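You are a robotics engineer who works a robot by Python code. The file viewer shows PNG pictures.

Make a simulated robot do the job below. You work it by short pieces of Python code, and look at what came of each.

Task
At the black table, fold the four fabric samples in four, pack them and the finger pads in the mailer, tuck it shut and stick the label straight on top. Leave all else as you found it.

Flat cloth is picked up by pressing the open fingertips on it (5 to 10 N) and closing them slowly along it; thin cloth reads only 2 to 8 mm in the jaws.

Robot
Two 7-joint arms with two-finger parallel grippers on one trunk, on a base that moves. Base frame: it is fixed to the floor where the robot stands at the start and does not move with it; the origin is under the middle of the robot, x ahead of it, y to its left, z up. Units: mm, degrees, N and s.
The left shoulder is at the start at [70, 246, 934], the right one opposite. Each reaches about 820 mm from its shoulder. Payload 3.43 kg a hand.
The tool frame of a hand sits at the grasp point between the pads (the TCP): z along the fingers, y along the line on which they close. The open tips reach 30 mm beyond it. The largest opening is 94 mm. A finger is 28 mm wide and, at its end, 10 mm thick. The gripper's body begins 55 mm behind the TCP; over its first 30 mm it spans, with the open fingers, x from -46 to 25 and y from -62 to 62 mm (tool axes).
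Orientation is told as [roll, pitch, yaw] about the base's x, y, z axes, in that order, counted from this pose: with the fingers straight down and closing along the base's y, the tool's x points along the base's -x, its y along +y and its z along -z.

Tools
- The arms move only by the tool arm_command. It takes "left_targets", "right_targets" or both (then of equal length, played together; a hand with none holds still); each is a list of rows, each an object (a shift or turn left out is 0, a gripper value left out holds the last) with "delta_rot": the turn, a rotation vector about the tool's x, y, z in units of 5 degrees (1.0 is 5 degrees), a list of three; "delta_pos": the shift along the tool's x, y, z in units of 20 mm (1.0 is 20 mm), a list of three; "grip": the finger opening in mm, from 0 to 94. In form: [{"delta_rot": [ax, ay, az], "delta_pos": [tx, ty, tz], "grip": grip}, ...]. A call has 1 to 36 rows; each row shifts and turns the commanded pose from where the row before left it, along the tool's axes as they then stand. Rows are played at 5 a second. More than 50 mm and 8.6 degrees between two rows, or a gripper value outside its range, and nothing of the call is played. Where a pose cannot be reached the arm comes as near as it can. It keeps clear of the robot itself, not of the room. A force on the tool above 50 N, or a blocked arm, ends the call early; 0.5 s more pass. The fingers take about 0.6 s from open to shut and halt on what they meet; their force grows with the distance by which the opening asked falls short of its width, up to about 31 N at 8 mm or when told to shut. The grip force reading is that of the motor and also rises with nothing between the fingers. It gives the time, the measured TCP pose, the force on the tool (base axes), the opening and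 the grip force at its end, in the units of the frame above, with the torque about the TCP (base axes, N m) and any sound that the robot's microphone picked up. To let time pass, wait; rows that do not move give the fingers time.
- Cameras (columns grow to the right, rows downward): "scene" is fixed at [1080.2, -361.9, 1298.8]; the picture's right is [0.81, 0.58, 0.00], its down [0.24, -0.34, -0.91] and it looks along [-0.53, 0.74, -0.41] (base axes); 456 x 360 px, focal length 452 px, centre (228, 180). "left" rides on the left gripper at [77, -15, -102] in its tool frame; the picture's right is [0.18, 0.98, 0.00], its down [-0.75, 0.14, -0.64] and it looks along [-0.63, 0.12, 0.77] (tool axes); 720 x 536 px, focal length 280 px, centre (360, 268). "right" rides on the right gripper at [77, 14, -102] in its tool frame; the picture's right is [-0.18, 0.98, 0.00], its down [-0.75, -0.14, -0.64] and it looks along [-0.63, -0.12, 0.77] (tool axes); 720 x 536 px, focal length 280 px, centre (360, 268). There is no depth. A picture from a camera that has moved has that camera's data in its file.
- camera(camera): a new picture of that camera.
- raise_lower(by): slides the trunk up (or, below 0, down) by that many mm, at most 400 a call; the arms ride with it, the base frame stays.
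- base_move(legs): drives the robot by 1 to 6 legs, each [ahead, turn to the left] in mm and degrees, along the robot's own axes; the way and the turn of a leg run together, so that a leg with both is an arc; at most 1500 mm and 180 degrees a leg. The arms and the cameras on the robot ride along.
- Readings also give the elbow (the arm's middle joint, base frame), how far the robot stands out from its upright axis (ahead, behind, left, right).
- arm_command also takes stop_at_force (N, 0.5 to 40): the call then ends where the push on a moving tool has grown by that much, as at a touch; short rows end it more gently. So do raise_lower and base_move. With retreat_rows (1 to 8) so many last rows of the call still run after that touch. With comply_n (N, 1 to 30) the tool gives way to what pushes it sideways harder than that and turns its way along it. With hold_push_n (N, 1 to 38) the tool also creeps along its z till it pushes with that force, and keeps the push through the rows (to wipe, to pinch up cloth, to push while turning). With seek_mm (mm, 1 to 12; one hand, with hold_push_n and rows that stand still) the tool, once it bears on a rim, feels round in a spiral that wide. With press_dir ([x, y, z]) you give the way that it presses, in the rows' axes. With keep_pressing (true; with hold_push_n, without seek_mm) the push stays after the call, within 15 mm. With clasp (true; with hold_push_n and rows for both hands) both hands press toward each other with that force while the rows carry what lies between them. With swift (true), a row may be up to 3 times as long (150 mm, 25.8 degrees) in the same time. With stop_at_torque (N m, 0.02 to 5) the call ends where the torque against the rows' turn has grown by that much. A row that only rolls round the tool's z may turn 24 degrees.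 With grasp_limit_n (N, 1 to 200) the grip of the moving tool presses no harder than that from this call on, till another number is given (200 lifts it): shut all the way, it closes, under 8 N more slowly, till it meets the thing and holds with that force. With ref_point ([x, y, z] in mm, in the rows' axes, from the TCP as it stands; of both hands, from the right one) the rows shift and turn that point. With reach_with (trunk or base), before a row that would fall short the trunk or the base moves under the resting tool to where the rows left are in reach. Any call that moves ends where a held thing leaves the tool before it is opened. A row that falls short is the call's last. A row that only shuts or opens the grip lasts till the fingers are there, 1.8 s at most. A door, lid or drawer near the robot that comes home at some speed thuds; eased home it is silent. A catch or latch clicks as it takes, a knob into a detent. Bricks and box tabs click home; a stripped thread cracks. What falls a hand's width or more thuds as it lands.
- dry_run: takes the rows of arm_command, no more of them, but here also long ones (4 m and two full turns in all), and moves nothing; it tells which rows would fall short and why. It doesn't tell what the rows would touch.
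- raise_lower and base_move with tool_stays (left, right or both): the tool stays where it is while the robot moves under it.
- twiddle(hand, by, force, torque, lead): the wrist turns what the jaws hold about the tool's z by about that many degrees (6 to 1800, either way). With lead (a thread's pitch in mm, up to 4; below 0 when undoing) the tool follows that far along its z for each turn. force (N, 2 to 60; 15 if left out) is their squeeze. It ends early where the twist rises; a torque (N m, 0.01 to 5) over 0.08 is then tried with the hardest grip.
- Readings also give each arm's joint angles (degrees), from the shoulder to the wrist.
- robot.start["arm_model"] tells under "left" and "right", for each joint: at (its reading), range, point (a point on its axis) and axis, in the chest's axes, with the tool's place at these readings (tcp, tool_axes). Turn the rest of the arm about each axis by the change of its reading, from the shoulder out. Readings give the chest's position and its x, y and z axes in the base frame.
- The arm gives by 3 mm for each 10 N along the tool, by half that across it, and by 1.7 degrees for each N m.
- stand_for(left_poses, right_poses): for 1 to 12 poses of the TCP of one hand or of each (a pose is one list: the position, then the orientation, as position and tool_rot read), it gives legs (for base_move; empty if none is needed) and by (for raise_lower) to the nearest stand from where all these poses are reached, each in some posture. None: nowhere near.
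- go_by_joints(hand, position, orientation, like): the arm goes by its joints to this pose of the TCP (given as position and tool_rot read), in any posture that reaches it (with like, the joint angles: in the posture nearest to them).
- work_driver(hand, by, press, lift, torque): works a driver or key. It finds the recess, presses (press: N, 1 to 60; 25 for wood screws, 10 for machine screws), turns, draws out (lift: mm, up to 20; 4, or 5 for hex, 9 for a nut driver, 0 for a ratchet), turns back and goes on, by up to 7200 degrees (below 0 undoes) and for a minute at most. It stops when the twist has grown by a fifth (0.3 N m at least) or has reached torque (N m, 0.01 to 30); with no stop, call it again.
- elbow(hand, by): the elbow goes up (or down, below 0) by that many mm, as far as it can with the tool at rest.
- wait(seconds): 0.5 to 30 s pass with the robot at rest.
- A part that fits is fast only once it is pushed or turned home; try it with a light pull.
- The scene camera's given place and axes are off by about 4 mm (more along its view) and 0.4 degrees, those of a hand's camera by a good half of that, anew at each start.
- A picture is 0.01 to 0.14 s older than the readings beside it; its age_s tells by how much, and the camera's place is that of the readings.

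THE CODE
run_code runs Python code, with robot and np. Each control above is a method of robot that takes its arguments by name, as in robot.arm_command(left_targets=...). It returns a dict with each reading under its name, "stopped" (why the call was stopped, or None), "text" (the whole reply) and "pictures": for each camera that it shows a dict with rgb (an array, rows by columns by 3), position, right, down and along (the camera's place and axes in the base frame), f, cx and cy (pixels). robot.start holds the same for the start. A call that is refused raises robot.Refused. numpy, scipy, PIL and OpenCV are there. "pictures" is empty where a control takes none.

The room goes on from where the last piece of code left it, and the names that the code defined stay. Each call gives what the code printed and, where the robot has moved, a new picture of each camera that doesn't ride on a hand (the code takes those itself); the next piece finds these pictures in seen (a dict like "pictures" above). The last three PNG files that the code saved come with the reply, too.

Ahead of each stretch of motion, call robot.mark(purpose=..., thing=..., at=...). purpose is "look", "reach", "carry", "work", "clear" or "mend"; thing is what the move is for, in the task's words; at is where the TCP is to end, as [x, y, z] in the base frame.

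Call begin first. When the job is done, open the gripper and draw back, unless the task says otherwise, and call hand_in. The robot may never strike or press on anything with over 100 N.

Request:
begin()

```text
The code runs in /workdir/runs/start0.
time: 0.0
left_position: [434.5, 394.7, 994.3]
left_tool_rot: [-0.1, 0.0, 0.0]
left_contact_force: [0.0, 0.0, 0.0]
left_ft_torque: [0.0, 0.0, 0.0]
left_width: 93.8
left_grip_force: 0.0
left_joint angles: [161.6, -17.9, -43.1, 95.1, 56.8, -100.8, -11.6]
left_elbow: [179.0, 176.0, 1195.0]
right_position: [488.6, -10.3, 1039.9]
right_tool_rot: [0.1, -0.2, -0.1]
right_contact_force: [0.0, 0.0, 0.0]
right_ft_torque: [0.0, 0.0, 0.0]
right_width: 93.8
right_grip_force: 0.0
right_joint angles: [137.4, 7.1, 70.0, 63.0, 92.0, 126.7, -172.5]
right_elbow: [274.0, -254.0, 1141.0]
trunk travel left (down, up): [-514.0, 326.0]
robot x, y, heading: [0.2, 0.5, 0.3]
stands out: [540.0, 270.0, 460.0, 330.0]
chest position: [0.1, 0.1, 934.2]
chest axes: [[1.0, 0.0, -0.0001], [0.0, 1.0, -0.0001], [0.0001, 0.0001, 1.0]]
at 0 s; pictures: scene
```

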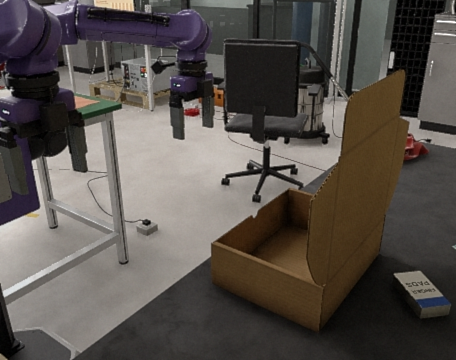

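```python
from PIL import Image
import numpy as np, cv2, json
print(robot.start.keys())
print(robot.start['arm_model'])
P={}
for c in ['scene','left','right']:
    r=robot.camera(camera=c)
    p=r['pictures'][c]; P[c]=p
    print(c,{k:v for k,v in p.items() if k!='rgb'})
    im=Image.fromarray(p['rgb'])
    s=3 if c=='scene' else 2
    im.resize((im.width*s,im.height*s),Image.LANCZOS).save(f'{c}0.png')
```

```text
dict_keys(['stopped', 'text', 'time', 'left_position', 'left_tool_rot', 'left_contact_force', 'left_ft_torque', 'left_width', 'left_grip_force', 'left_joint angles', 'left_elbow', 'right_position', 'right_tool_rot', 'right_contact_force', 'right_ft_torque', 'right_width', 'right_grip_force', 'right_joint angles', 'right_elbow', 'trunk travel left (down, up)', 'robot x, y, heading', 'stands out', 'chest position', 'chest axes', 'pictures', 'arm_model'])
{'left': {'at': [161.6, -17.93, -43.1, 95.06, 56.75, -100.79, -11.58], 'range': [[-66.0, 170.0], [-23.0, 147.0], [-147.0, 147.0], [2.0, 144.0], [-164.0, 164.0], [-164.0, 164.0], [-172.0, 172.0]], 'point': [[69.9, 177.0, 0.1], [69.9, 246.2, 0.1], [96.0, 219.5, 78.5], [179.3, 176.3, 260.6], [268.3, 241.2, 275.4], [434.3, 394.6, 250.3], [434.3, 394.6, 195.3]], 'axis': [[0.0, -1.0, -0.0001], [-0.9489, 0.0, 0.3155], [-0.3002, 0.3079, -0.9028], [-0.5775, 0.6947, 0.4289], [-0.7298, -0.6747, 0.1102], [0.1741, -0.8479, 0.5008], [-0.0002, 0.0007, 1.0]], 'slides': [False, False, False, False, False, False, False], 'tcp': [434.3, 394.5, 60.3], 'tool_axes': [[-1.0, -0.0004, -0.0002], [-0.0004, 1.0, -0.0007], [0.0002, -0.0007, -1.0]]}, 'right': {'at': [137.4, 7.06, 70.02, 63.01, 92.05, 126.72, -172.52], 'range': [[-66.0, 170.0], [-23.0, 147.0], [-147.0, 147.0], [2.0, 144.0], [-164.0, 164.0], [-164.0, 164.0], [-172.0, 172.0]],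 'point': [[69.9, -177.1, 0.1], [69.9, -246.4, 0.1], [128.2, -257.0, 63.5], [274.1, -254.3, 207.3], [351.5, -187.1, 250.1], [487.7, -10.8, 295.9], [487.8, -10.7, 240.9]], 'axis': [[0.0, -1.0, -0.0001], [0.7362, 0.0001, -0.6768], [0.6717, -0.123, 0.7306], [-0.6635, 0.339, 0.667], [0.5986, 0.7754, 0.2013], [-0.1097, 0.8594, -0.4994], [0.0035, 0.0013, -1.0]], 'slides': [False, False, False, False, False, False, False], 'tcp': [488.3, -10.5, 105.9], 'tool_axes': [[-1.0, 0.0015, -0.0035], [0.0015, 1.0, 0.0013], [0.0035, 0.0013, -1.0]]}}
scene {'position': array([1080.2, -361.9, 1298.8]), 'right': array([0.8123, 0.5833, 0.    ]), 'down': array([ 0.2407, -0.3353, -0.9108]), 'along': array([-0.5313,  0.7399, -0.4127]), 'f': 452.0, 'cx': 228.0, 'cy': 180.0, 'age_s': 0.022}
left {'position': array([ 357.7,  379.9, 1096.2]), 'right': array([-0.1842,  0.9829, -0.0018]), 'down': array([0.7521, 0.142 , 0.6436]), 'along': array([ 0.6328,  0.1173, -0.7653]), 'f': 279.8, 'cx': 360.0, 'cy': 268.0, 'age_s': 0.034}
right {'position': array([ 411.5,    4. , 1140.9]), 'right': array([0.1856, 0.9826, 0.0017]), 'down': array([ 0.7498, -0.1428,  0.6461]), 'along': array([ 0.6351, -0.1186, -0.7633]), 'f': 279.8, 'cx': 360.0, 'cy': 268.0, 'age_s': 0.02}
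at 0 s; pictures: scene0.png, left0.png, right0.png
```

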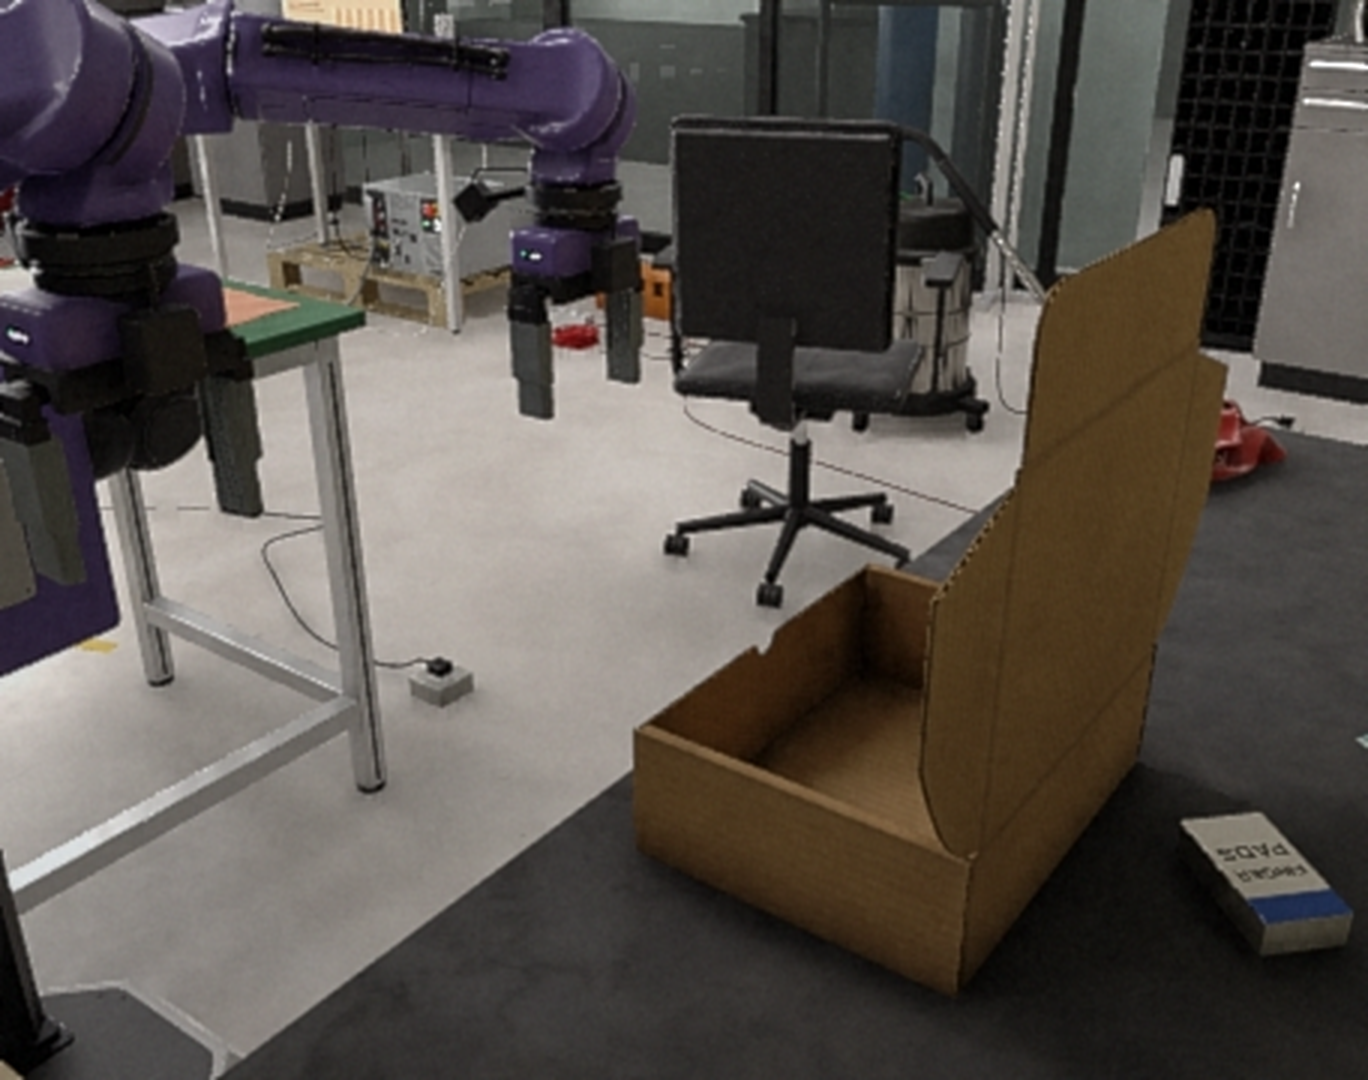

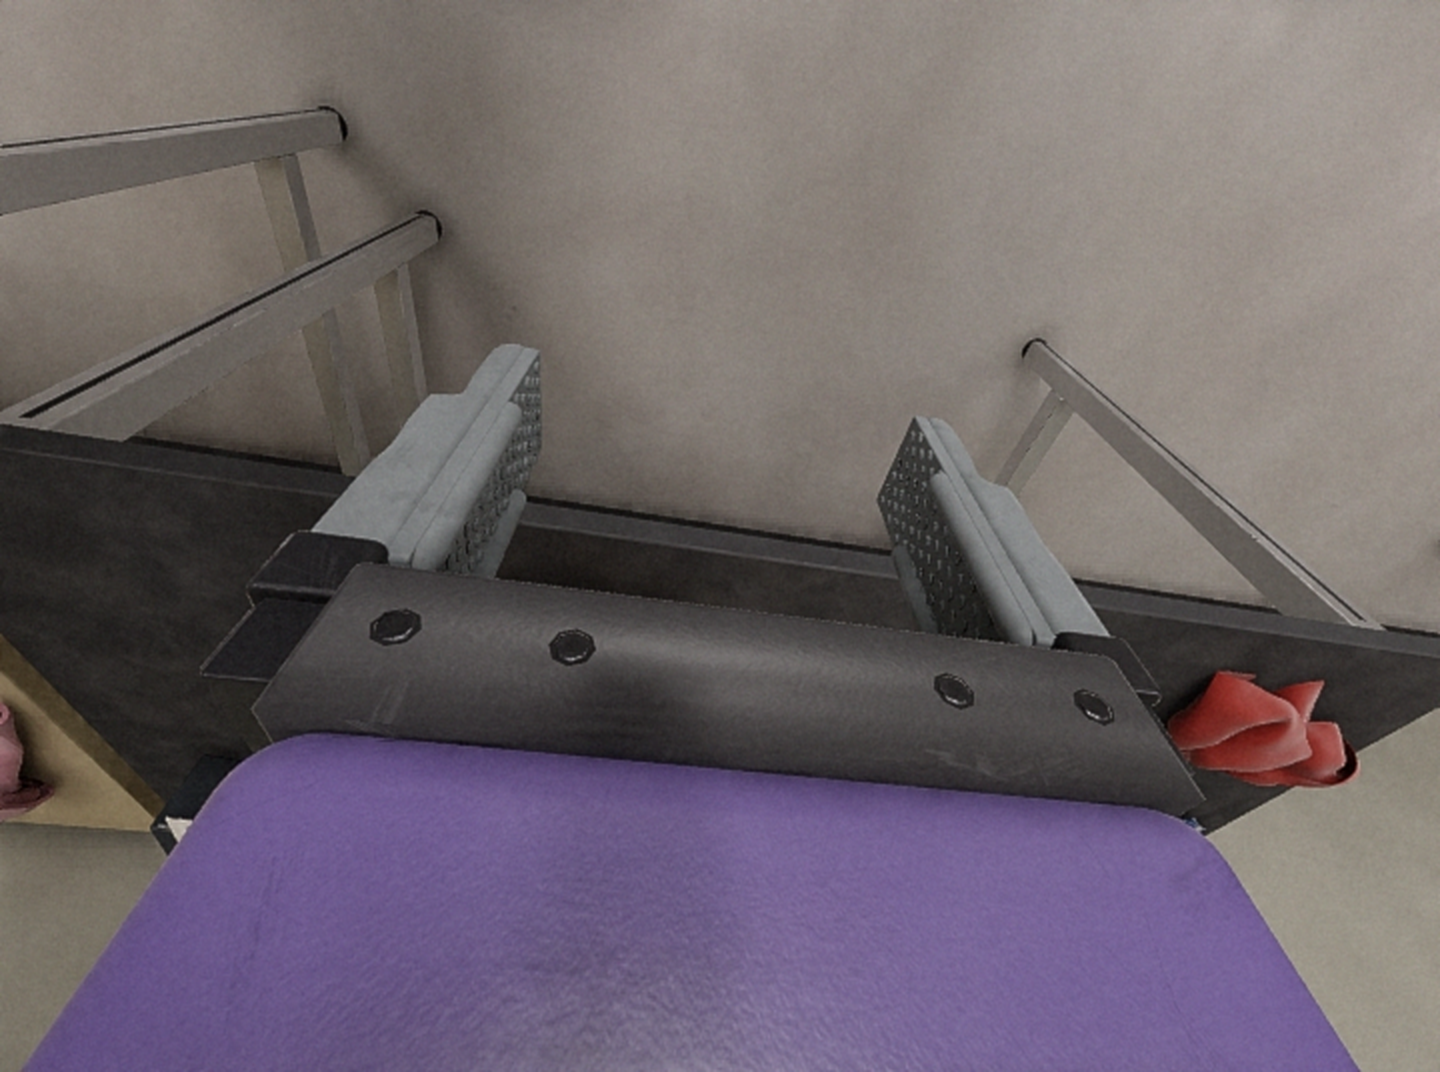

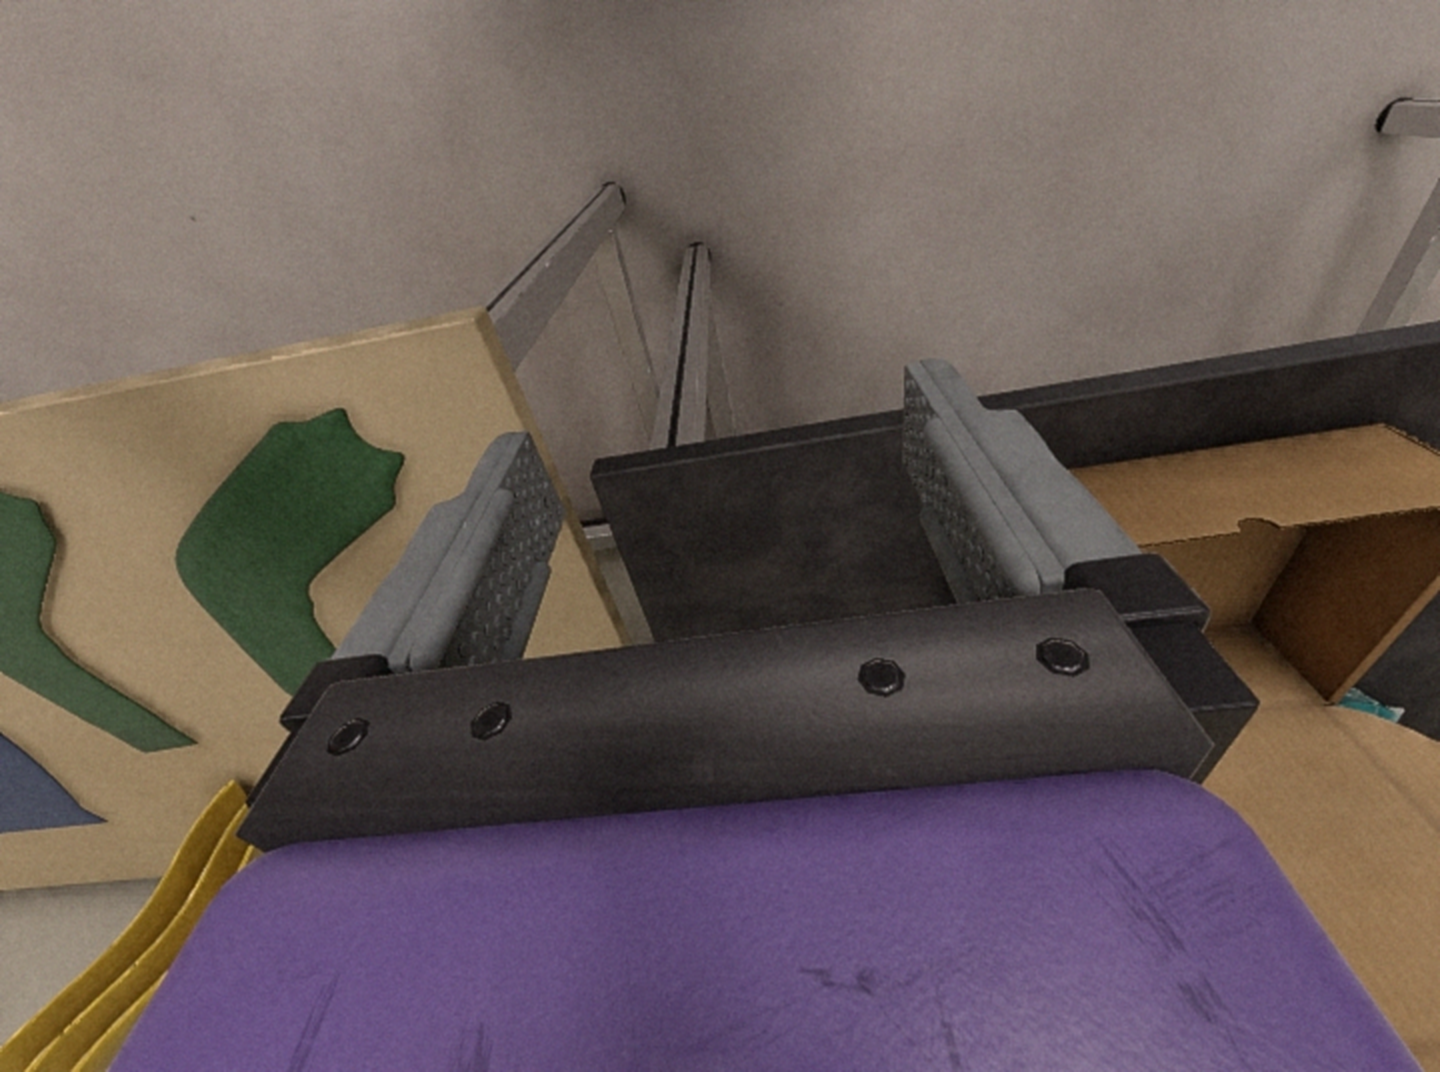

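```python
from scipy.spatial.transform import Rotation as Rot, Slerp
np.set_printoptions(precision=1,suppress=True,linewidth=150)
def ray(p,u,v):
    d=np.array(p['along'])+np.array(p['right'])*(u-p['cx'])/p['f']+np.array(p['down'])*(v-p['cy'])/p['f']
    return np.array(p['position'],float),d/np.linalg.norm(d)
def onz(p,u,v,z):
    o,d=ray(p,u,v); return o+d*(z-o[2])/d[2]
def tri(*obs):
    A=np.zeros((3,3));b=np.zeros(3);rs=[]
    for p,u,v in obs:
        o,d=ray(p,u,v);M=np.eye(3)-np.outer(d,d);A+=M;b+=M@o;rs.append((o,M))
    X=np.linalg.solve(A,b)
    return X,[round(float(np.linalg.norm(M@(X-o))),1) for o,M in rs]
def proj(p,X):
    X=np.asarray(X,float)-np.array(p['position']);z=X@np.array(p['along'])
    return np.stack([p['cx']+p['f']*(X@np.array(p['right']))/z,p['cy']+p['f']*(X@np.array(p['down']))/z],-1)
S,L,R_=P['scene'],P['left'],P['right']
print('notch',tri((S,765/3,650/3),(R_,1258/2,520/2)))
print('inner FL bottom',tri((S,862/3,672/3),(R_,1385/2,425/2)))
print('BL top',tri((S,1157/3,645/3),(R_,1332/2,703/2)))
print('table corner',tri((L,0,212),(R_,594/2,476/2)))
for z in (700,720,740,760,780,800):
    print(z,'edge scene',onz(S,220/3,1079/3,z),onz(S,635/3,772/3,z),onz(S,1010/3,492/3,z),'right',onz(R_,594/2,476/2,z),onz(R_,1439/2,342/2,z),'left',onz(L,0,452/2,z),onz(L,1439/2,655/2,z))
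```

```text
notch (array([679.3, 284.8, 877.5]), [0.3, 0.3])
inner FL bottom (array([681.9, 416.1, 800.9]), [0.2, 0.2])
BL top (array([886.1, 413.1, 888.4]), [1.9, 1.9])
table corner (array([ 699.4, -178.4,  672.8]), [0.2, 0.2])
700 edge scene [528.7 -47.3 700. ] [533.1 334.8 700. ] [ 537.9 1042.   700. ] right [ 683.  -167.8  700. ] [686.1 538.1 700. ] left [ 706.6 -158.7  700. ] [ 707.  1265.8  700. ]
720 edge scene [547.1 -57.8 720. ] [551.3 311.5 720. ] [556.1 995.1 720. ] right [ 670.7 -160.   720. ] [673.7 513.9 720. ] left [ 689.  -131.6  720. ] [ 689.4 1221.1  720. ]
740 edge scene [565.5 -68.3 740. ] [569.6 288.2 740. ] [574.2 948.2 740. ] right [ 658.4 -152.2  740. ] [661.2 489.7 740. ] left [ 671.3 -104.4  740. ] [ 671.7 1176.4  740. ]
760 edge scene [583.9 -78.8 760. ] [587.9 265.  760. ] [592.3 901.3 760. ] right [ 646.  -144.4  760. ] [648.8 465.4 760. ] left [653.7 -77.2 760. ] [ 654.1 1131.7  760. ]
780 edge scene [602.4 -89.3 780. ] [606.2 241.7 780. ] [610.4 854.4 780. ] right [ 633.7 -136.6  780. ] [636.3 441.2 780. ] left [636.1 -50.  780. ] [ 636.5 1086.9  780. ]
800 edge scene [620.8 -99.8 800. ] [624.4 218.4 800. ] [628.5 807.6 800. ] right [ 621.4 -128.8  800. ] [623.8 417.  800. ] left [618.5 -22.8 800. ] [ 618.8 1042.2  800. ]
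at 0 s; pictures: none, as the robot has not moved
```

```python
ZT=800
for n,(u,v,z) in dict(FRb=(635,850,800),BRb=(958,992,800),BLb=(1140,760,800),FRt=(635,730,886),FLt=(868,565,886),BRt=(970,858,886),pad1=(1182,822,825),pad2=(1262,812,825),pad3=(1354,912,825),pad4=(1264,925,825),pad3b=(1348,945,800),pad4b=(1262,955,800),red=(1245,470,800),teal=(1362,742,800)).items():
    print(n,onz(S,u/3,v/3,z))
print('red L',onz(L,1270/2,730/2,810),onz(L,1200/2,828/2,800),onz(L,1439/2,710/2,800))
print('teal R',onz(R_,1370/2,705/2,800))
print('black thing',onz(L,175/2,825/2,830),'pink',onz(L,10/2,770/2,800))
def save(p,name,s=2,rot=False,crop=None):
    im=Image.fromarray(p['rgb'])
    if crop: im=im.crop(crop)
    im=im.resize((int(im.width*s),int(im.height*s)),Image.LANCZOS)
    if rot: im=im.rotate(180)
    im.save(name)
save(L,'a.png',6,False,(0,300,160,460))
save(L,'b.png',6,False,(560,300,720,460))
save(S,'c.png',6,False,(0,20,200,160))
```

```text
FRb [674. 154. 800.]
BRb [880.4 157.6 800. ]
BLb [885.2 422.7 800. ]
FRt [677.6 151.4 886. ]
FLt [679.8 419.4 886. ]
BRt [880.1 155.  886. ]
pad1 [936.3 334.  825. ]
pad2 [971.4 371.2 825. ]
pad3 [1034.5  307.5  825. ]
pad4 [998.7 269.2 825. ]
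pad3b [1035.3  312.2  800. ]
pad4b [999.8 277.2 800. ]
red [ 796.9 1000.1  800. ]
teal [999. 531. 800.]
red L [732.6 975.8 810. ] [ 953.7 1090.8  800. ] [ 686.5 1123.3  800. ]
teal R [1060.   593.8  800. ]
black thing [1099.   -93.4  830. ] pink [1066. -262.  800.]
at 0 s; pictures: a.png, b.png, c.png
```

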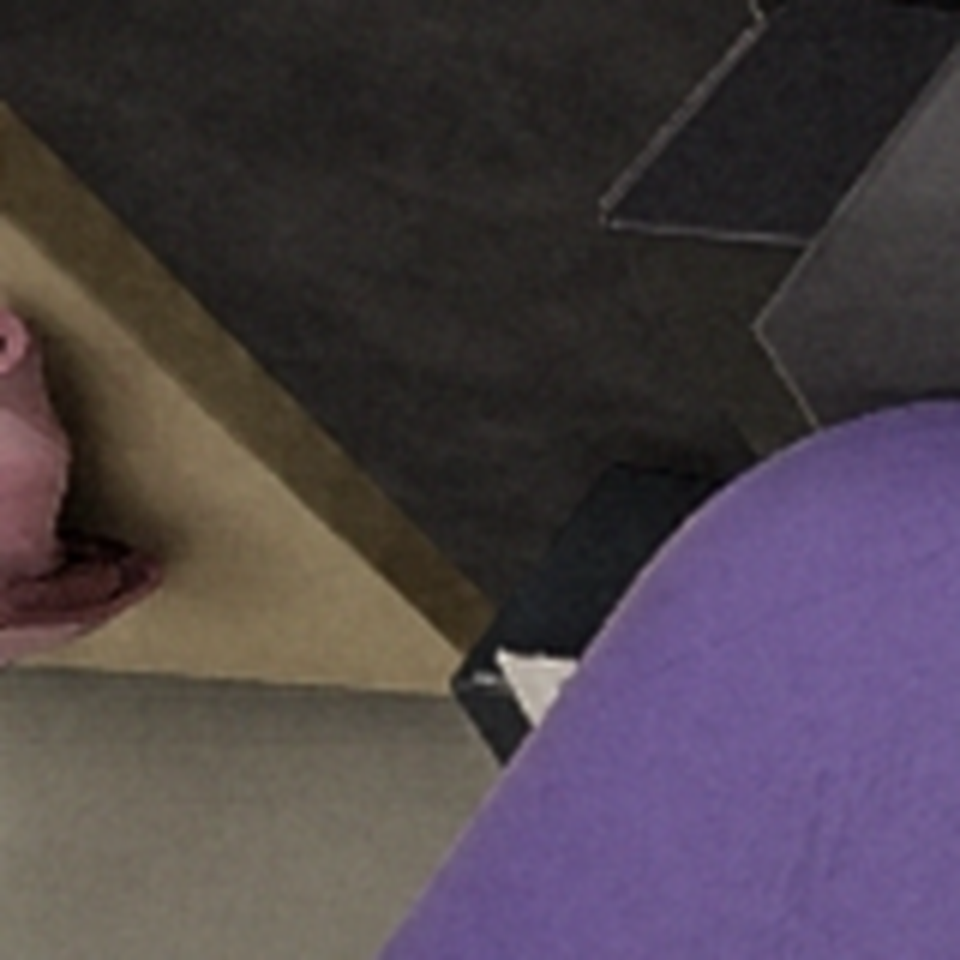

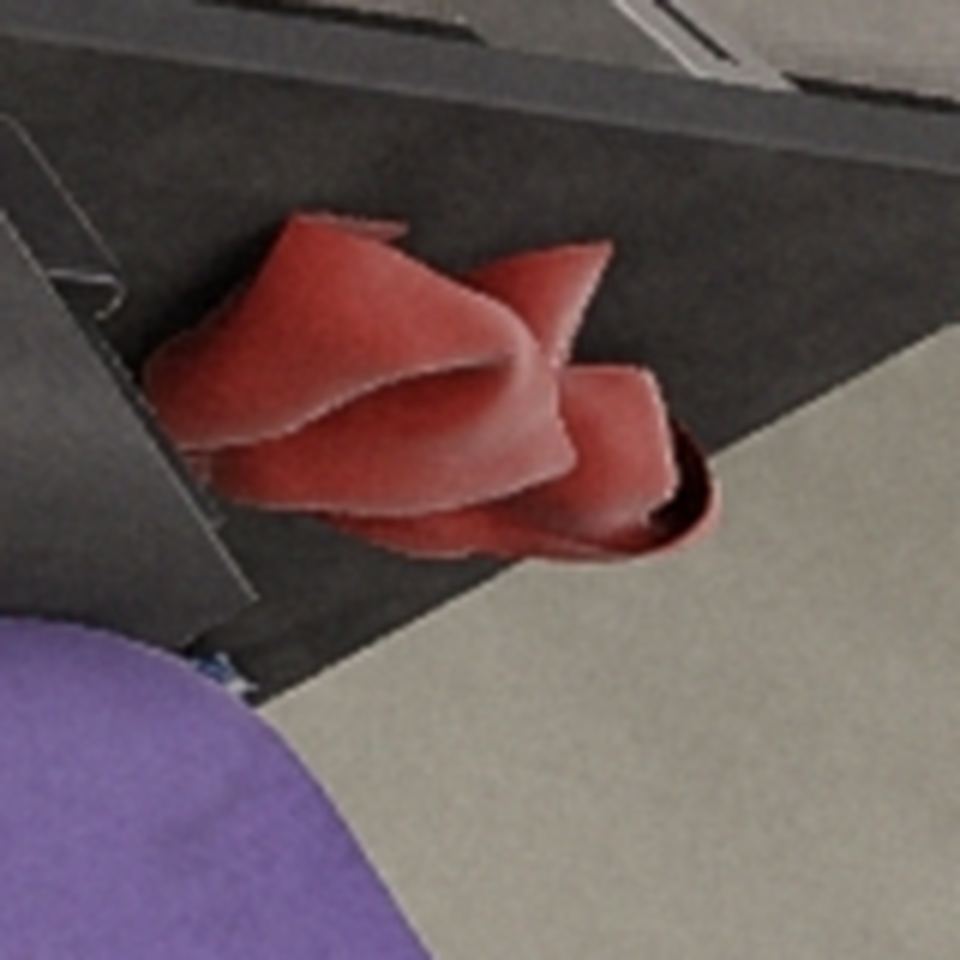

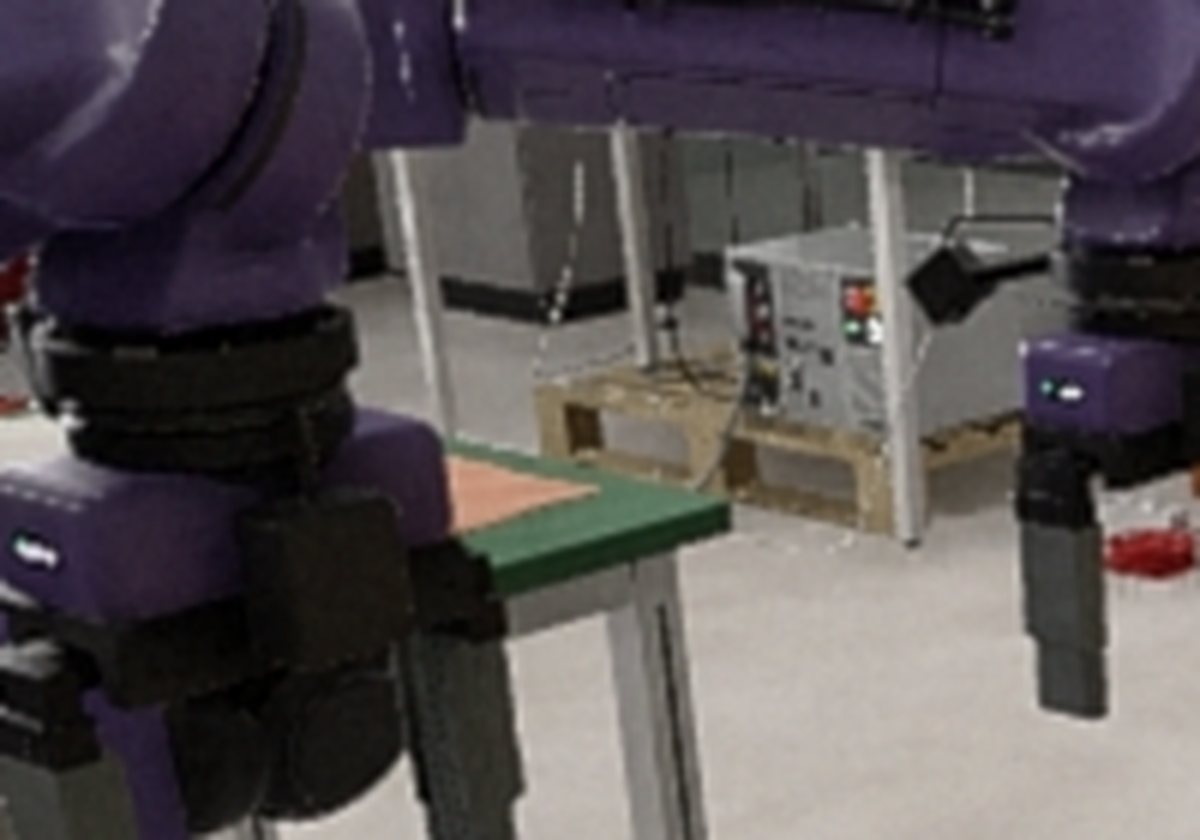

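```python
import time, pickle
R0=np.diag([-1.,1,-1])
def RM(rpy): return Rot.from_euler('xyz',rpy,degrees=True).as_matrix()@R0
def RPY(R): return Rot.from_matrix(R@R0).as_euler('xyz',degrees=True)
ST=dict(robot.start)
def upd(r):
    global ST
    for k,v in r.items():
        if k not in('pictures',): ST[k]=v
    return r
def pose(h): return np.array(ST[h+'_position'],float),RM(ST[h+'_tool_rot'])
def asR(o): 
    o=np.asarray(o,float); return o if o.shape==(3,3) else RM(o)
def show(r=None,hands=('left','right')):
    r=r or ST
    print('t',r.get('time'),'stopped:',r.get('stopped'),'base',r.get('robot x, y, heading'),'chest',r.get('chest position'))
    for h in hands:
        print(' ',h,r[h+'_position'],r[h+'_tool_rot'],'F',r[h+'_contact_force'],'T',r[h+'_ft_torque'],'w',r[h+'_width'],'gf',r[h+'_grip_force'],'J',r[h+'_joint angles'],'el',r[h+'_elbow'])
    known=('time','left_','right_','trunk','robot x','stands','chest')
    for l in r.get('text','').split('\n'):
        if l.strip() and not l.startswith(known): print('  >>',l)
def seq2rows(start,seq):
    p,R=start;rows=[]
    for q,Q,g in seq:
        d={'delta_pos':[float(x) for x in R.T@(q-p)/20],'delta_rot':[float(x) for x in np.degrees(Rot.from_matrix(R.T@Q).as_rotvec())/5]}
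        if g is not None: d['grip']=float(g)
        rows.append(d);p,R=q,Q
    return rows
def plan(start,wps,v=36,w=7,n=None,rad=0):
    """wps: list of (pos,ori,grip). constant-speed path; corners rounded by rad (mm)"""
    pts=[start[0]];Rs=[start[1]];gs=[None]
    for wp in wps:
        pts.append(np.array(wp[0],float) if wp[0] is not None else pts[-1]);Rs.append(asR(wp[1]) if len(wp)>1 and wp[1] is not None else Rs[-1]);gs.append(wp[2] if len(wp)>2 else None)
    T=[0]
    for i in range(1,len(pts)):
        a=np.degrees(Rot.from_matrix(Rs[i-1].T@Rs[i]).magnitude())
        T.append(T[-1]+max(np.linalg.norm(pts[i]-pts[i-1])/v,a/w,1e-3))
    N=n or max(1,int(np.ceil(T[-1]-1e-6)))
    sl=Slerp(T,Rot.from_matrix(np.array(Rs)));pts=np.array(pts)
    f=lambda t:np.array([np.interp(t,T,pts[:,k]) for k in range(3)])
    seq=[]
    for i in range(1,N+1):
        t=min(T[-1]*i/N,T[-1])
        hw=min(rad/v,t,T[-1]-t)
        q=np.mean([f(t+s*hw) for s in np.linspace(-1,1,9)],0) if hw>0 else f(t)
        k=min(int(np.searchsorted(T,t-1e-9)),len(T)-1)
        g=None
        for j in range(k,0,-1):
            if gs[j] is not None: g=gs[j];break
        seq.append((q,sl(t).as_matrix(),g))
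    return seq
def rowsfor(left=None,right=None,v=36,w=7,n=None,rad=0,starts={}):
    ws={h:x for h,x in(('left',left),('right',right)) if x is not None}
    st={h:starts.get(h,pose(h)) for h in ws}
    N=n or max(len(plan(st[h],ws[h],v,w)) for h in ws)
    return {h+'_targets':seq2rows(st[h],plan(st[h],ws[h],v,w,N,rad)) for h in ws}
def move(left=None,right=None,v=36,w=7,n=None,rad=0,hold=0,quiet=False,starts={},**kw):
    a=rowsfor(left,right,v,w,n,rad,starts)
    for k in a: a[k]+= [{'delta_pos':[0,0,0]} for _ in range(hold)]
    N=len(next(iter(a.values())))
    for i in range(0,N,36):
        r=upd(robot.arm_command(**{k:x[i:i+36] for k,x in a.items()},**kw))
        if r['stopped']: break
    if not quiet: show(r,[k.split('_')[0] for k in a])
    return r
def dry(left=None,right=None,v=36,w=7,n=None,rad=0,starts={}):
    a=rowsfor(left,right,v,w,n,rad,starts)
    if len(next(iter(a.values())))>36: a=rowsfor(left,right,v,w,36,rad,starts)
    r=robot.dry_run(**a);print(r['text']);return r
PICS=[]
def cam(c,name=None,s=2):
    r=robot.camera(camera=c);p=r['pictures'][c];PICS.append(p);p['id']=len(PICS)-1
    if name: save(p,name,s)
    return p
dry(left=[([540,620,1290],[0,-28,0])],right=[([560,-10,1290],[0,-28,0])])
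```

```text
left hand would fall short: row 7, 8, 9, 10, 11 (row 7: the arm is stretched; short by 16.0 mm and 1.0 degrees; the last pose is in reach with the trunk moved by 300.0 mm; with reach_with the robot looks for a place from which the rows are in reach)
right hand would fall short: row 1, 2, 3, 4, 5, 6, 7, 8, 9, 10, 11 (row 1: joint 7 at its end (1 is at the shoulder); short by 14.0 mm and 1.0 degrees; the last pose is in reach with the trunk moved by 200.0 mm; with reach_with the robot looks for a place from which the rows are in reach)
at 0 s; pictures: scene
```

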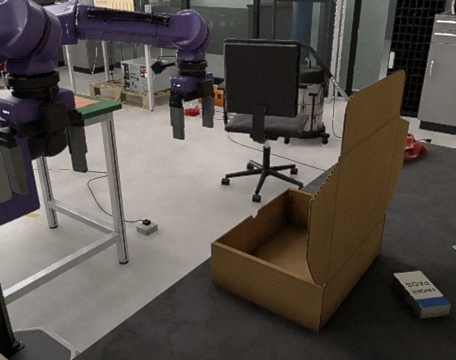

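```python
AM=robot.start['arm_model']
def fk(h,q,full=False):
    m=AM[h];R=np.eye(3);t=np.zeros(3);pts=[];axs=[]
    for i in range(7):
        a=np.array(m['axis'][i]);a=a/np.linalg.norm(a);p=np.array(m['point'][i])
        pts.append(R@p+t);axs.append(R@a)
        Ri=Rot.from_rotvec(a*np.radians(q[i]-m['at'][i])).as_matrix()
        t=R@(p-Ri@p)+t;R=R@Ri
    P_=R@np.array(m['tcp'])+t;Q=R@np.array(m['tool_axes']).T
    return (P_,Q,np.array(pts),np.array(axs)) if full else (P_,Q)
def ik(h,p,R,q0,it=80,center=0.0):
    rg=np.array(AM[h]['range']);q=np.array(q0,float)
    for k in range(it):
        P_,Q,pts,axs=fk(h,q,True)
        e=np.r_[(p-P_)/300,Rot.from_matrix(R@Q.T).as_rotvec()]
        J=np.r_[np.cross(axs,P_-pts).T/300,axs.T]
        if np.linalg.norm(e)<1e-3 and (center==0 or k>40): break
        Ji=J.T@np.linalg.inv(J@J.T+1e-3*np.eye(6))
        dq=Ji@e
        if center and k<40:
            u=(q-rg.mean(1))/(np.diff(rg)[:,0]/2)
            dq+= (np.eye(7)-np.linalg.pinv(J)@J)@(-center*u**5)
        dq*=min(1,0.3/np.abs(dq).max())
        q=np.clip(q+np.degrees(dq),rg[:,0],rg[:,1])
    return q,float(np.linalg.norm(e))
def margin(h,q):
    rg=np.array(AM[h]['range']);return float(np.minimum(q-rg[:,0],rg[:,1]-q).min())
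def sols(h,p,R,N=30,seed=0):
    rg=np.array(AM[h]['range']);rs=np.random.RandomState(seed);out=[]
    for i in range(N):
        q,e=ik(h,np.array(p,float),asR(R),rs.uniform(rg[:,0],rg[:,1]),120,0.3)
        if e<3e-3 and not any(np.abs(q-o).max()<20 for o in out): out.append(q)
    return sorted(out,key=lambda q:-margin(h,q))
for h,y in(('left',200),('right',-200)):
    for yaw in(0,90,-90):
        print(h,yaw)
        for q in sols(h,[500,y,-300],[0,0,yaw],25): print('   ',q,round(margin(h,q)),fk(h,q,True)[2][3])
```

```text
left 0
    [ 75.4  48.7  90.4 100.4 -71.8 -97.6  82.3] 44 [276.4 444.1 -53.6]
    [ 97.2  45.2  63.4 100.4 -65.8 -80.4  76.7] 44 [292.7 432.9  14.8]
    [124.3  20.5  23.6 100.4 -39.9 -47.   54.1] 43 [312.6 336.3 133.1]
    [ 100.8   43.7   58.8  100.4   72.1   77.2 -148.1] 24 [295.4 428.1  27.5]
    [130.2  -1.7   6.1 100.4   1.9 -34.9  20.3] 21 [309.7 234.5 164.6]
    [ -66.   144.9 -139.2  100.4  -56.4  -63.1   68.3] 0 [305.6 396.7  80.7]
left 90
    [ 86.7  47.8  76.5 100.4  58.6  89.  -62.6] 44 [284.9 441.4 -19.2]
    [113.7  35.3  41.2 100.4  89.1  63.4 -55.8] 44 [305.4 397.7  79.3]
    [128.5   8.4  13.5 100.4 -20.  -38.3 127.6] 31 [312.7 281.8 156.5]
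    [130.5  -5.    3.7 100.4   9.7 -34.8 104.4] 18 [308.2 219.  165. ]
    [ 129.8  -22.1   -8.7  100.4 -152.5   40.7 -121.5] 1 [296.1 141.5 150.4]
left -90
    [ 88.2  47.5  74.6 100.4  60.   87.8 117.9] 44 [286.  440.6 -14.4]
    [101.1  43.6  58.3 100.4 -64.2 -76.9 -14.7] 44 [295.7 427.6  28.7]
    [129.8   1.8   8.6 100.4  -6.1 -35.6 -63.5] 25 [311.1 250.7 163. ]
    [ 33.3  30.8 145.2 100.4 -10.  141.1  72.7] 2 [ 231.5  379.9 -201.7]
    [ -66.   144.9 -139.2  100.4   89.5   63.   124.2] 0 [305.6 396.7  80.7]
    [ 129.6  -23.    -9.4  100.4 -150.9   41.3   57.2] 0 [295.3 137.5 148.8]
    [ 129.6  -23.    -9.4  100.4   50.5  -41.4 -101.4] 0 [295.3 137.6 148.8]
    [  32.2   29.3  147.   100.4  -80.7 -143.3    2.8] 0 [ 229.6  373.9 -207. ]
right 0
    [ 75.3  48.7  90.3 100.4 -71.8 -97.6  82.3] 44 [ 276.4 -444.3  -53.7]
    [ 97.2  45.2  63.4 100.4 -65.8 -80.4  76.7] 44 [ 292.7 -433.1   14.7]
    [124.4  20.4  23.5 100.4 -39.8 -46.9  54. ] 43 [ 312.6 -336.2  133.2]
    [ 100.8   43.7   58.8  100.4   72.1   77.2 -148.1] 24 [ 295.5 -428.1   27.5]
    [130.3  -1.7   6.1 100.4   1.8 -34.9  20.3] 21 [ 309.7 -234.6  164.6]
    [ -66.   144.9 -139.2  100.4  -56.4  -63.1   68.3] 0 [ 305.6 -396.9   80.6]
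right 90
    [ 88.3  47.5  74.5 100.4  60.   87.7 118. ] 44 [ 286.2 -440.5  -14.3]
    [101.1  43.6  58.3 100.4 -64.2 -76.9 -14.7] 44 [ 295.7 -427.7   28.7]
    [129.8   1.8   8.6 100.4  -6.1 -35.6 -63.5] 25 [ 311.  -250.9  163. ]
    [ 33.3  30.7 145.3 100.4 -10.2 141.2  72.6] 2 [ 231.5 -379.6 -201.9]
    [ -66.   145.  -139.2  100.3   89.5   63.1  124.2] 0 [ 305.7 -396.7   80.6]
    [ 129.6  -23.    -9.4  100.3 -150.9   41.4   57.2] 0 [ 295.3 -137.7  148.6]
    [ 129.6  -23.    -9.4  100.4   50.4  -41.3 -101.4] 0 [ 295.2 -137.7  148.7]
    [  32.2   29.3  147.   100.4  -80.7 -143.3    2.8] 0 [ 229.6 -374.  -207.1]
right -90
    [113.7  35.3  41.2 100.4  89.1  63.4 -55.8] 44 [ 305.6 -397.6   79.4]
    [ 86.7  47.8  76.4 100.4  58.6  89.  -62.6] 44 [ 285.1 -441.4  -19.2]
    [128.5   8.4  13.5 100.4 -20.1 -38.3 127.6] 31 [ 312.7 -281.9  156.5]
    [130.5  -5.    3.8 100.4   9.7 -34.7 104.5] 18 [ 308.1 -219.1  165. ]
    [ 129.8  -22.1   -8.7  100.3 -152.5   40.8 -121.4] 1 [ 296.1 -141.5  150.3]
at 0 s; pictures: none, as the robot has not moved
```

```python
robot.mark(purpose='look',thing='fabric samples on the black table',at=[520,520,1290])
r=upd(robot.raise_lower(by=250));show(r)
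dry(left=[([520,520,1290],[0,-30,0])])
move(left=[([520,520,1290],[0,-30,0])])
L1=cam('left');R1=cam('right')
save(L1,'l.png',2,True);save(R1,'r.png',2,True)
```

```text
t 3.6 stopped: None base [0.2, 0.5, 0.3] chest [0.2, 0.3, 1183.9]
  left [434.4, 394.7, 1243.8] [-0.1, 0.0, 0.0] F [0.3, -0.2, -0.2] T [0.04, 0.04, -0.01] w 93.8 gf 0.1 J [161.6, -18.0, -43.2, 95.1, 56.8, -100.8, -11.6] el [180.0, 176.0, 1444.0]
  right [488.9, -9.8, 1289.7] [0.0, -0.2, -0.1] F [0.0, 0.2, -0.3] T [-0.03, 0.0, 0.0] w 93.8 gf 0.0 J [137.4, 6.9, 70.0, 62.8, 92.0, 126.8, -172.6] el [274.0, -254.0, 1391.0]
every row is in reach
t 5.4 stopped: None base [0.2, 0.5, 0.3] chest [0.1, 0.1, 1184.3]
  left [519.8, 520.0, 1290.9] [0.0, -30.1, 0.1] F [1.3, -0.8, 0.4] T [0.04, 0.21, 0.09] w 93.8 gf 0.1 J [158.5, 1.4, -48.8, 77.9, 61.5, -79.6, -30.8] el [194.0, 276.0, 1446.0]
  >> left joints allow a turn about the tool's z of: [150.0, -200.0]
at 5 s; pictures: scene, l.png, r.png
```

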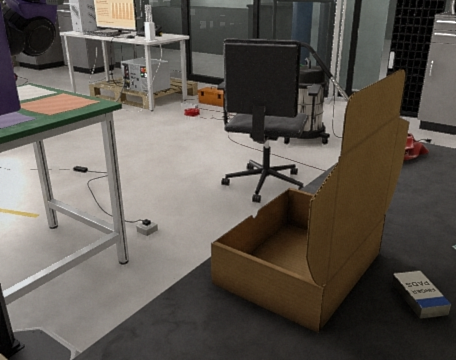

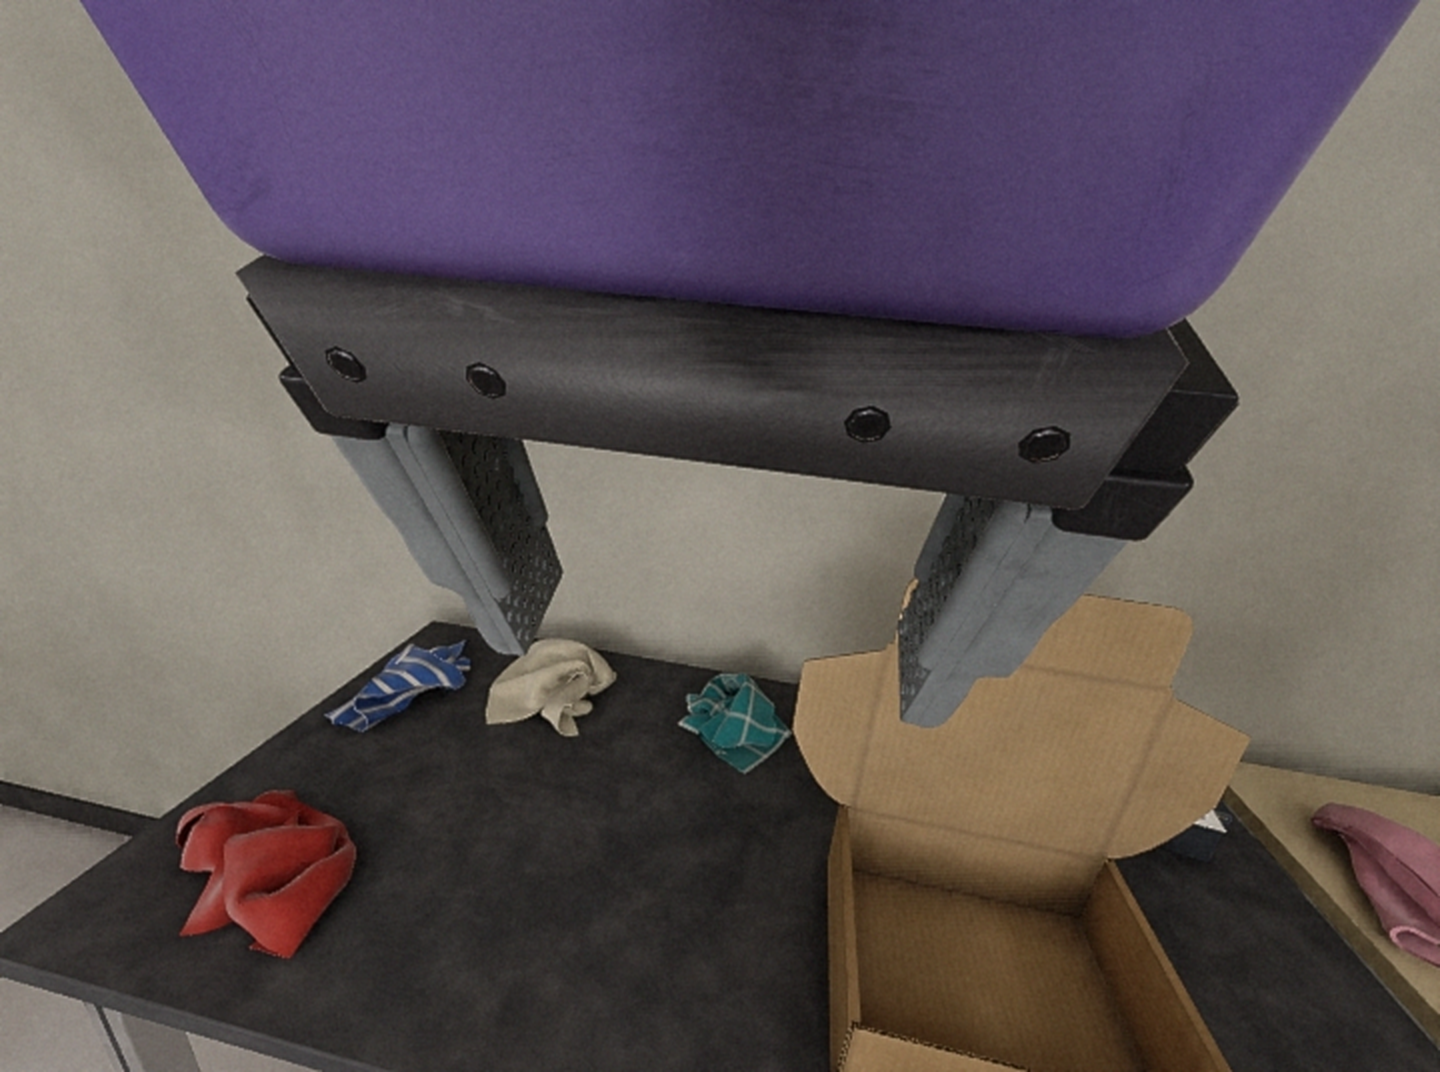

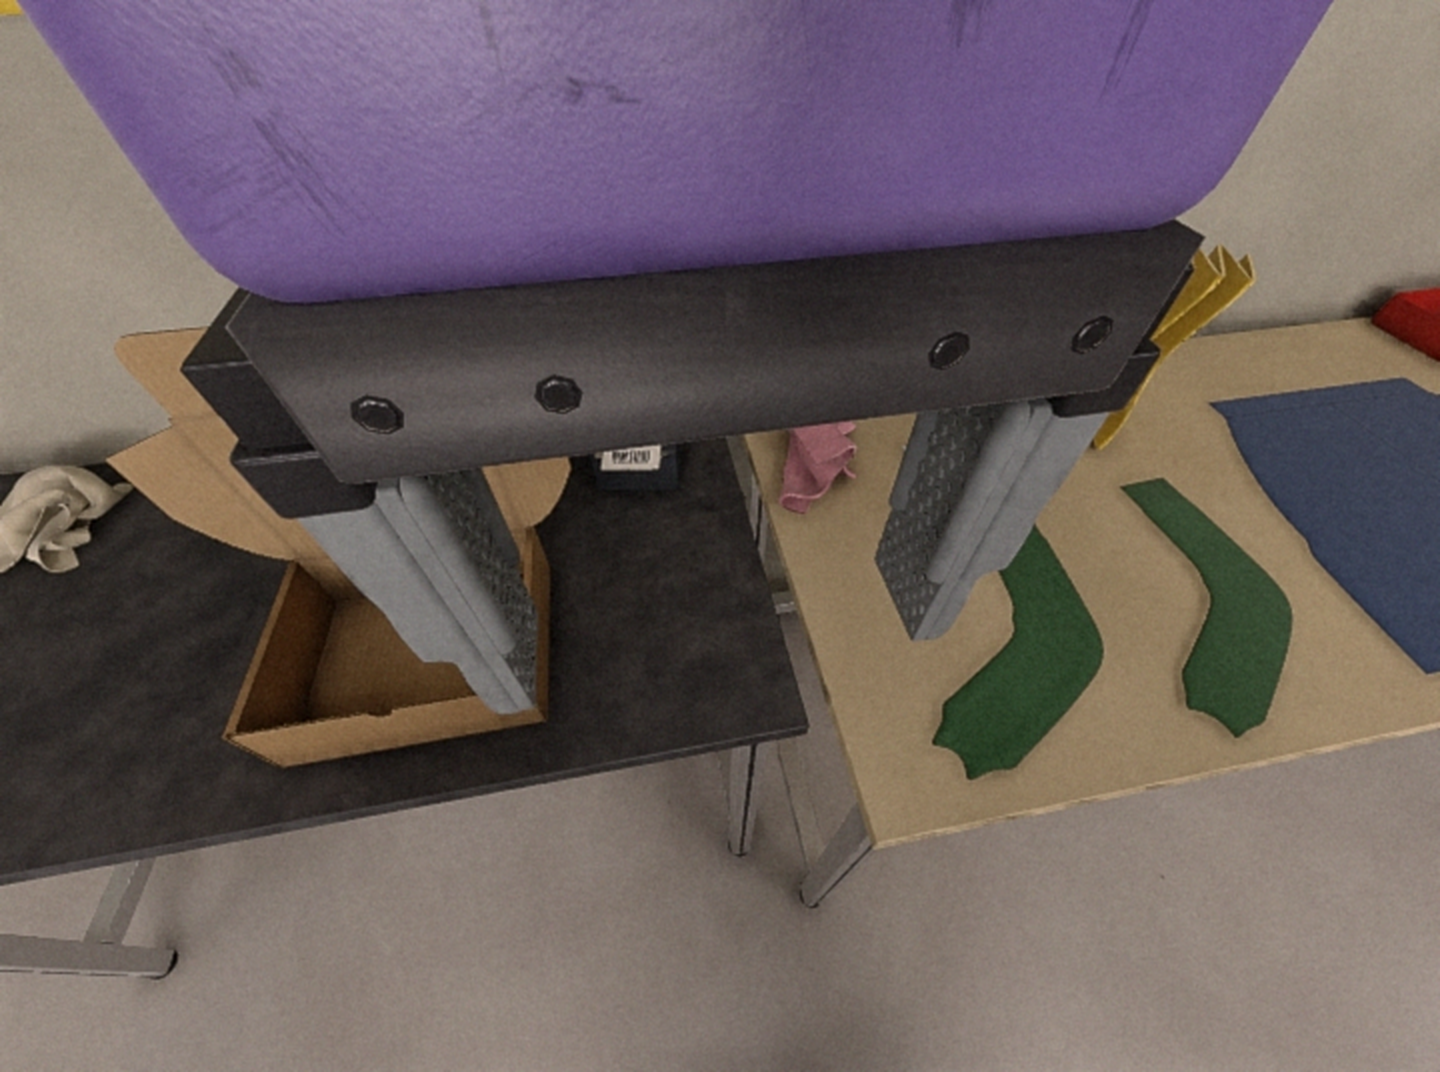

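```python
from PIL import ImageDraw
def ortho(p,xr,yr,z=801,s=1.0,name=None,grid=50,marks=()):
    # picture up = +x, picture left = +y
    xs=np.arange(xr[1],xr[0],-1/s);ys=np.arange(yr[1],yr[0],-1/s)
    X,Y=np.meshgrid(xs,ys,indexing='ij');W=np.stack([X,Y,np.full_like(X,z)],-1)
    uv=proj(p,W).astype(np.float32)
    bad=((W-np.array(p['position']))@np.array(p['along']))<1
    uv[bad]=-10
    im=cv2.remap(p['rgb'],uv[...,0]-.5,uv[...,1]-.5,cv2.INTER_CUBIC)
    if name:
        I=Image.fromarray(im).convert('RGB');d=ImageDraw.Draw(I,'RGBA')
        if grid:
            for x in range(int(np.ceil(xr[0]/grid))*grid,int(xr[1]),grid):
                d.line([(0,(xr[1]-x)*s),(I.width,(xr[1]-x)*s)],fill=(255,255,0,45));d.text((2,(xr[1]-x)*s-11),str(x),fill=(255,255,0,255))
            for y in range(int(np.ceil(yr[0]/grid))*grid,int(yr[1]),grid):
                d.line([((yr[1]-y)*s,0),((yr[1]-y)*s,I.height)],fill=(255,255,0,45));d.text(((yr[1]-y)*s+2,2),str(y),fill=(255,255,0,255))
        for m in marks:
            c=((yr[1]-m[1])*s,(xr[1]-m[0])*s);d.ellipse([c[0]-4,c[1]-4,c[0]+4,c[1]+4],outline=(0,255,0,255))
        I.save(name)
    return im
ortho(L1,(580,1300),(-200,1200),801,1.1,'o.png')
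save(L1,'a.png',4,True,(300,40,660,240))
```

```text
at 5 s; pictures: o.png, a.png
```

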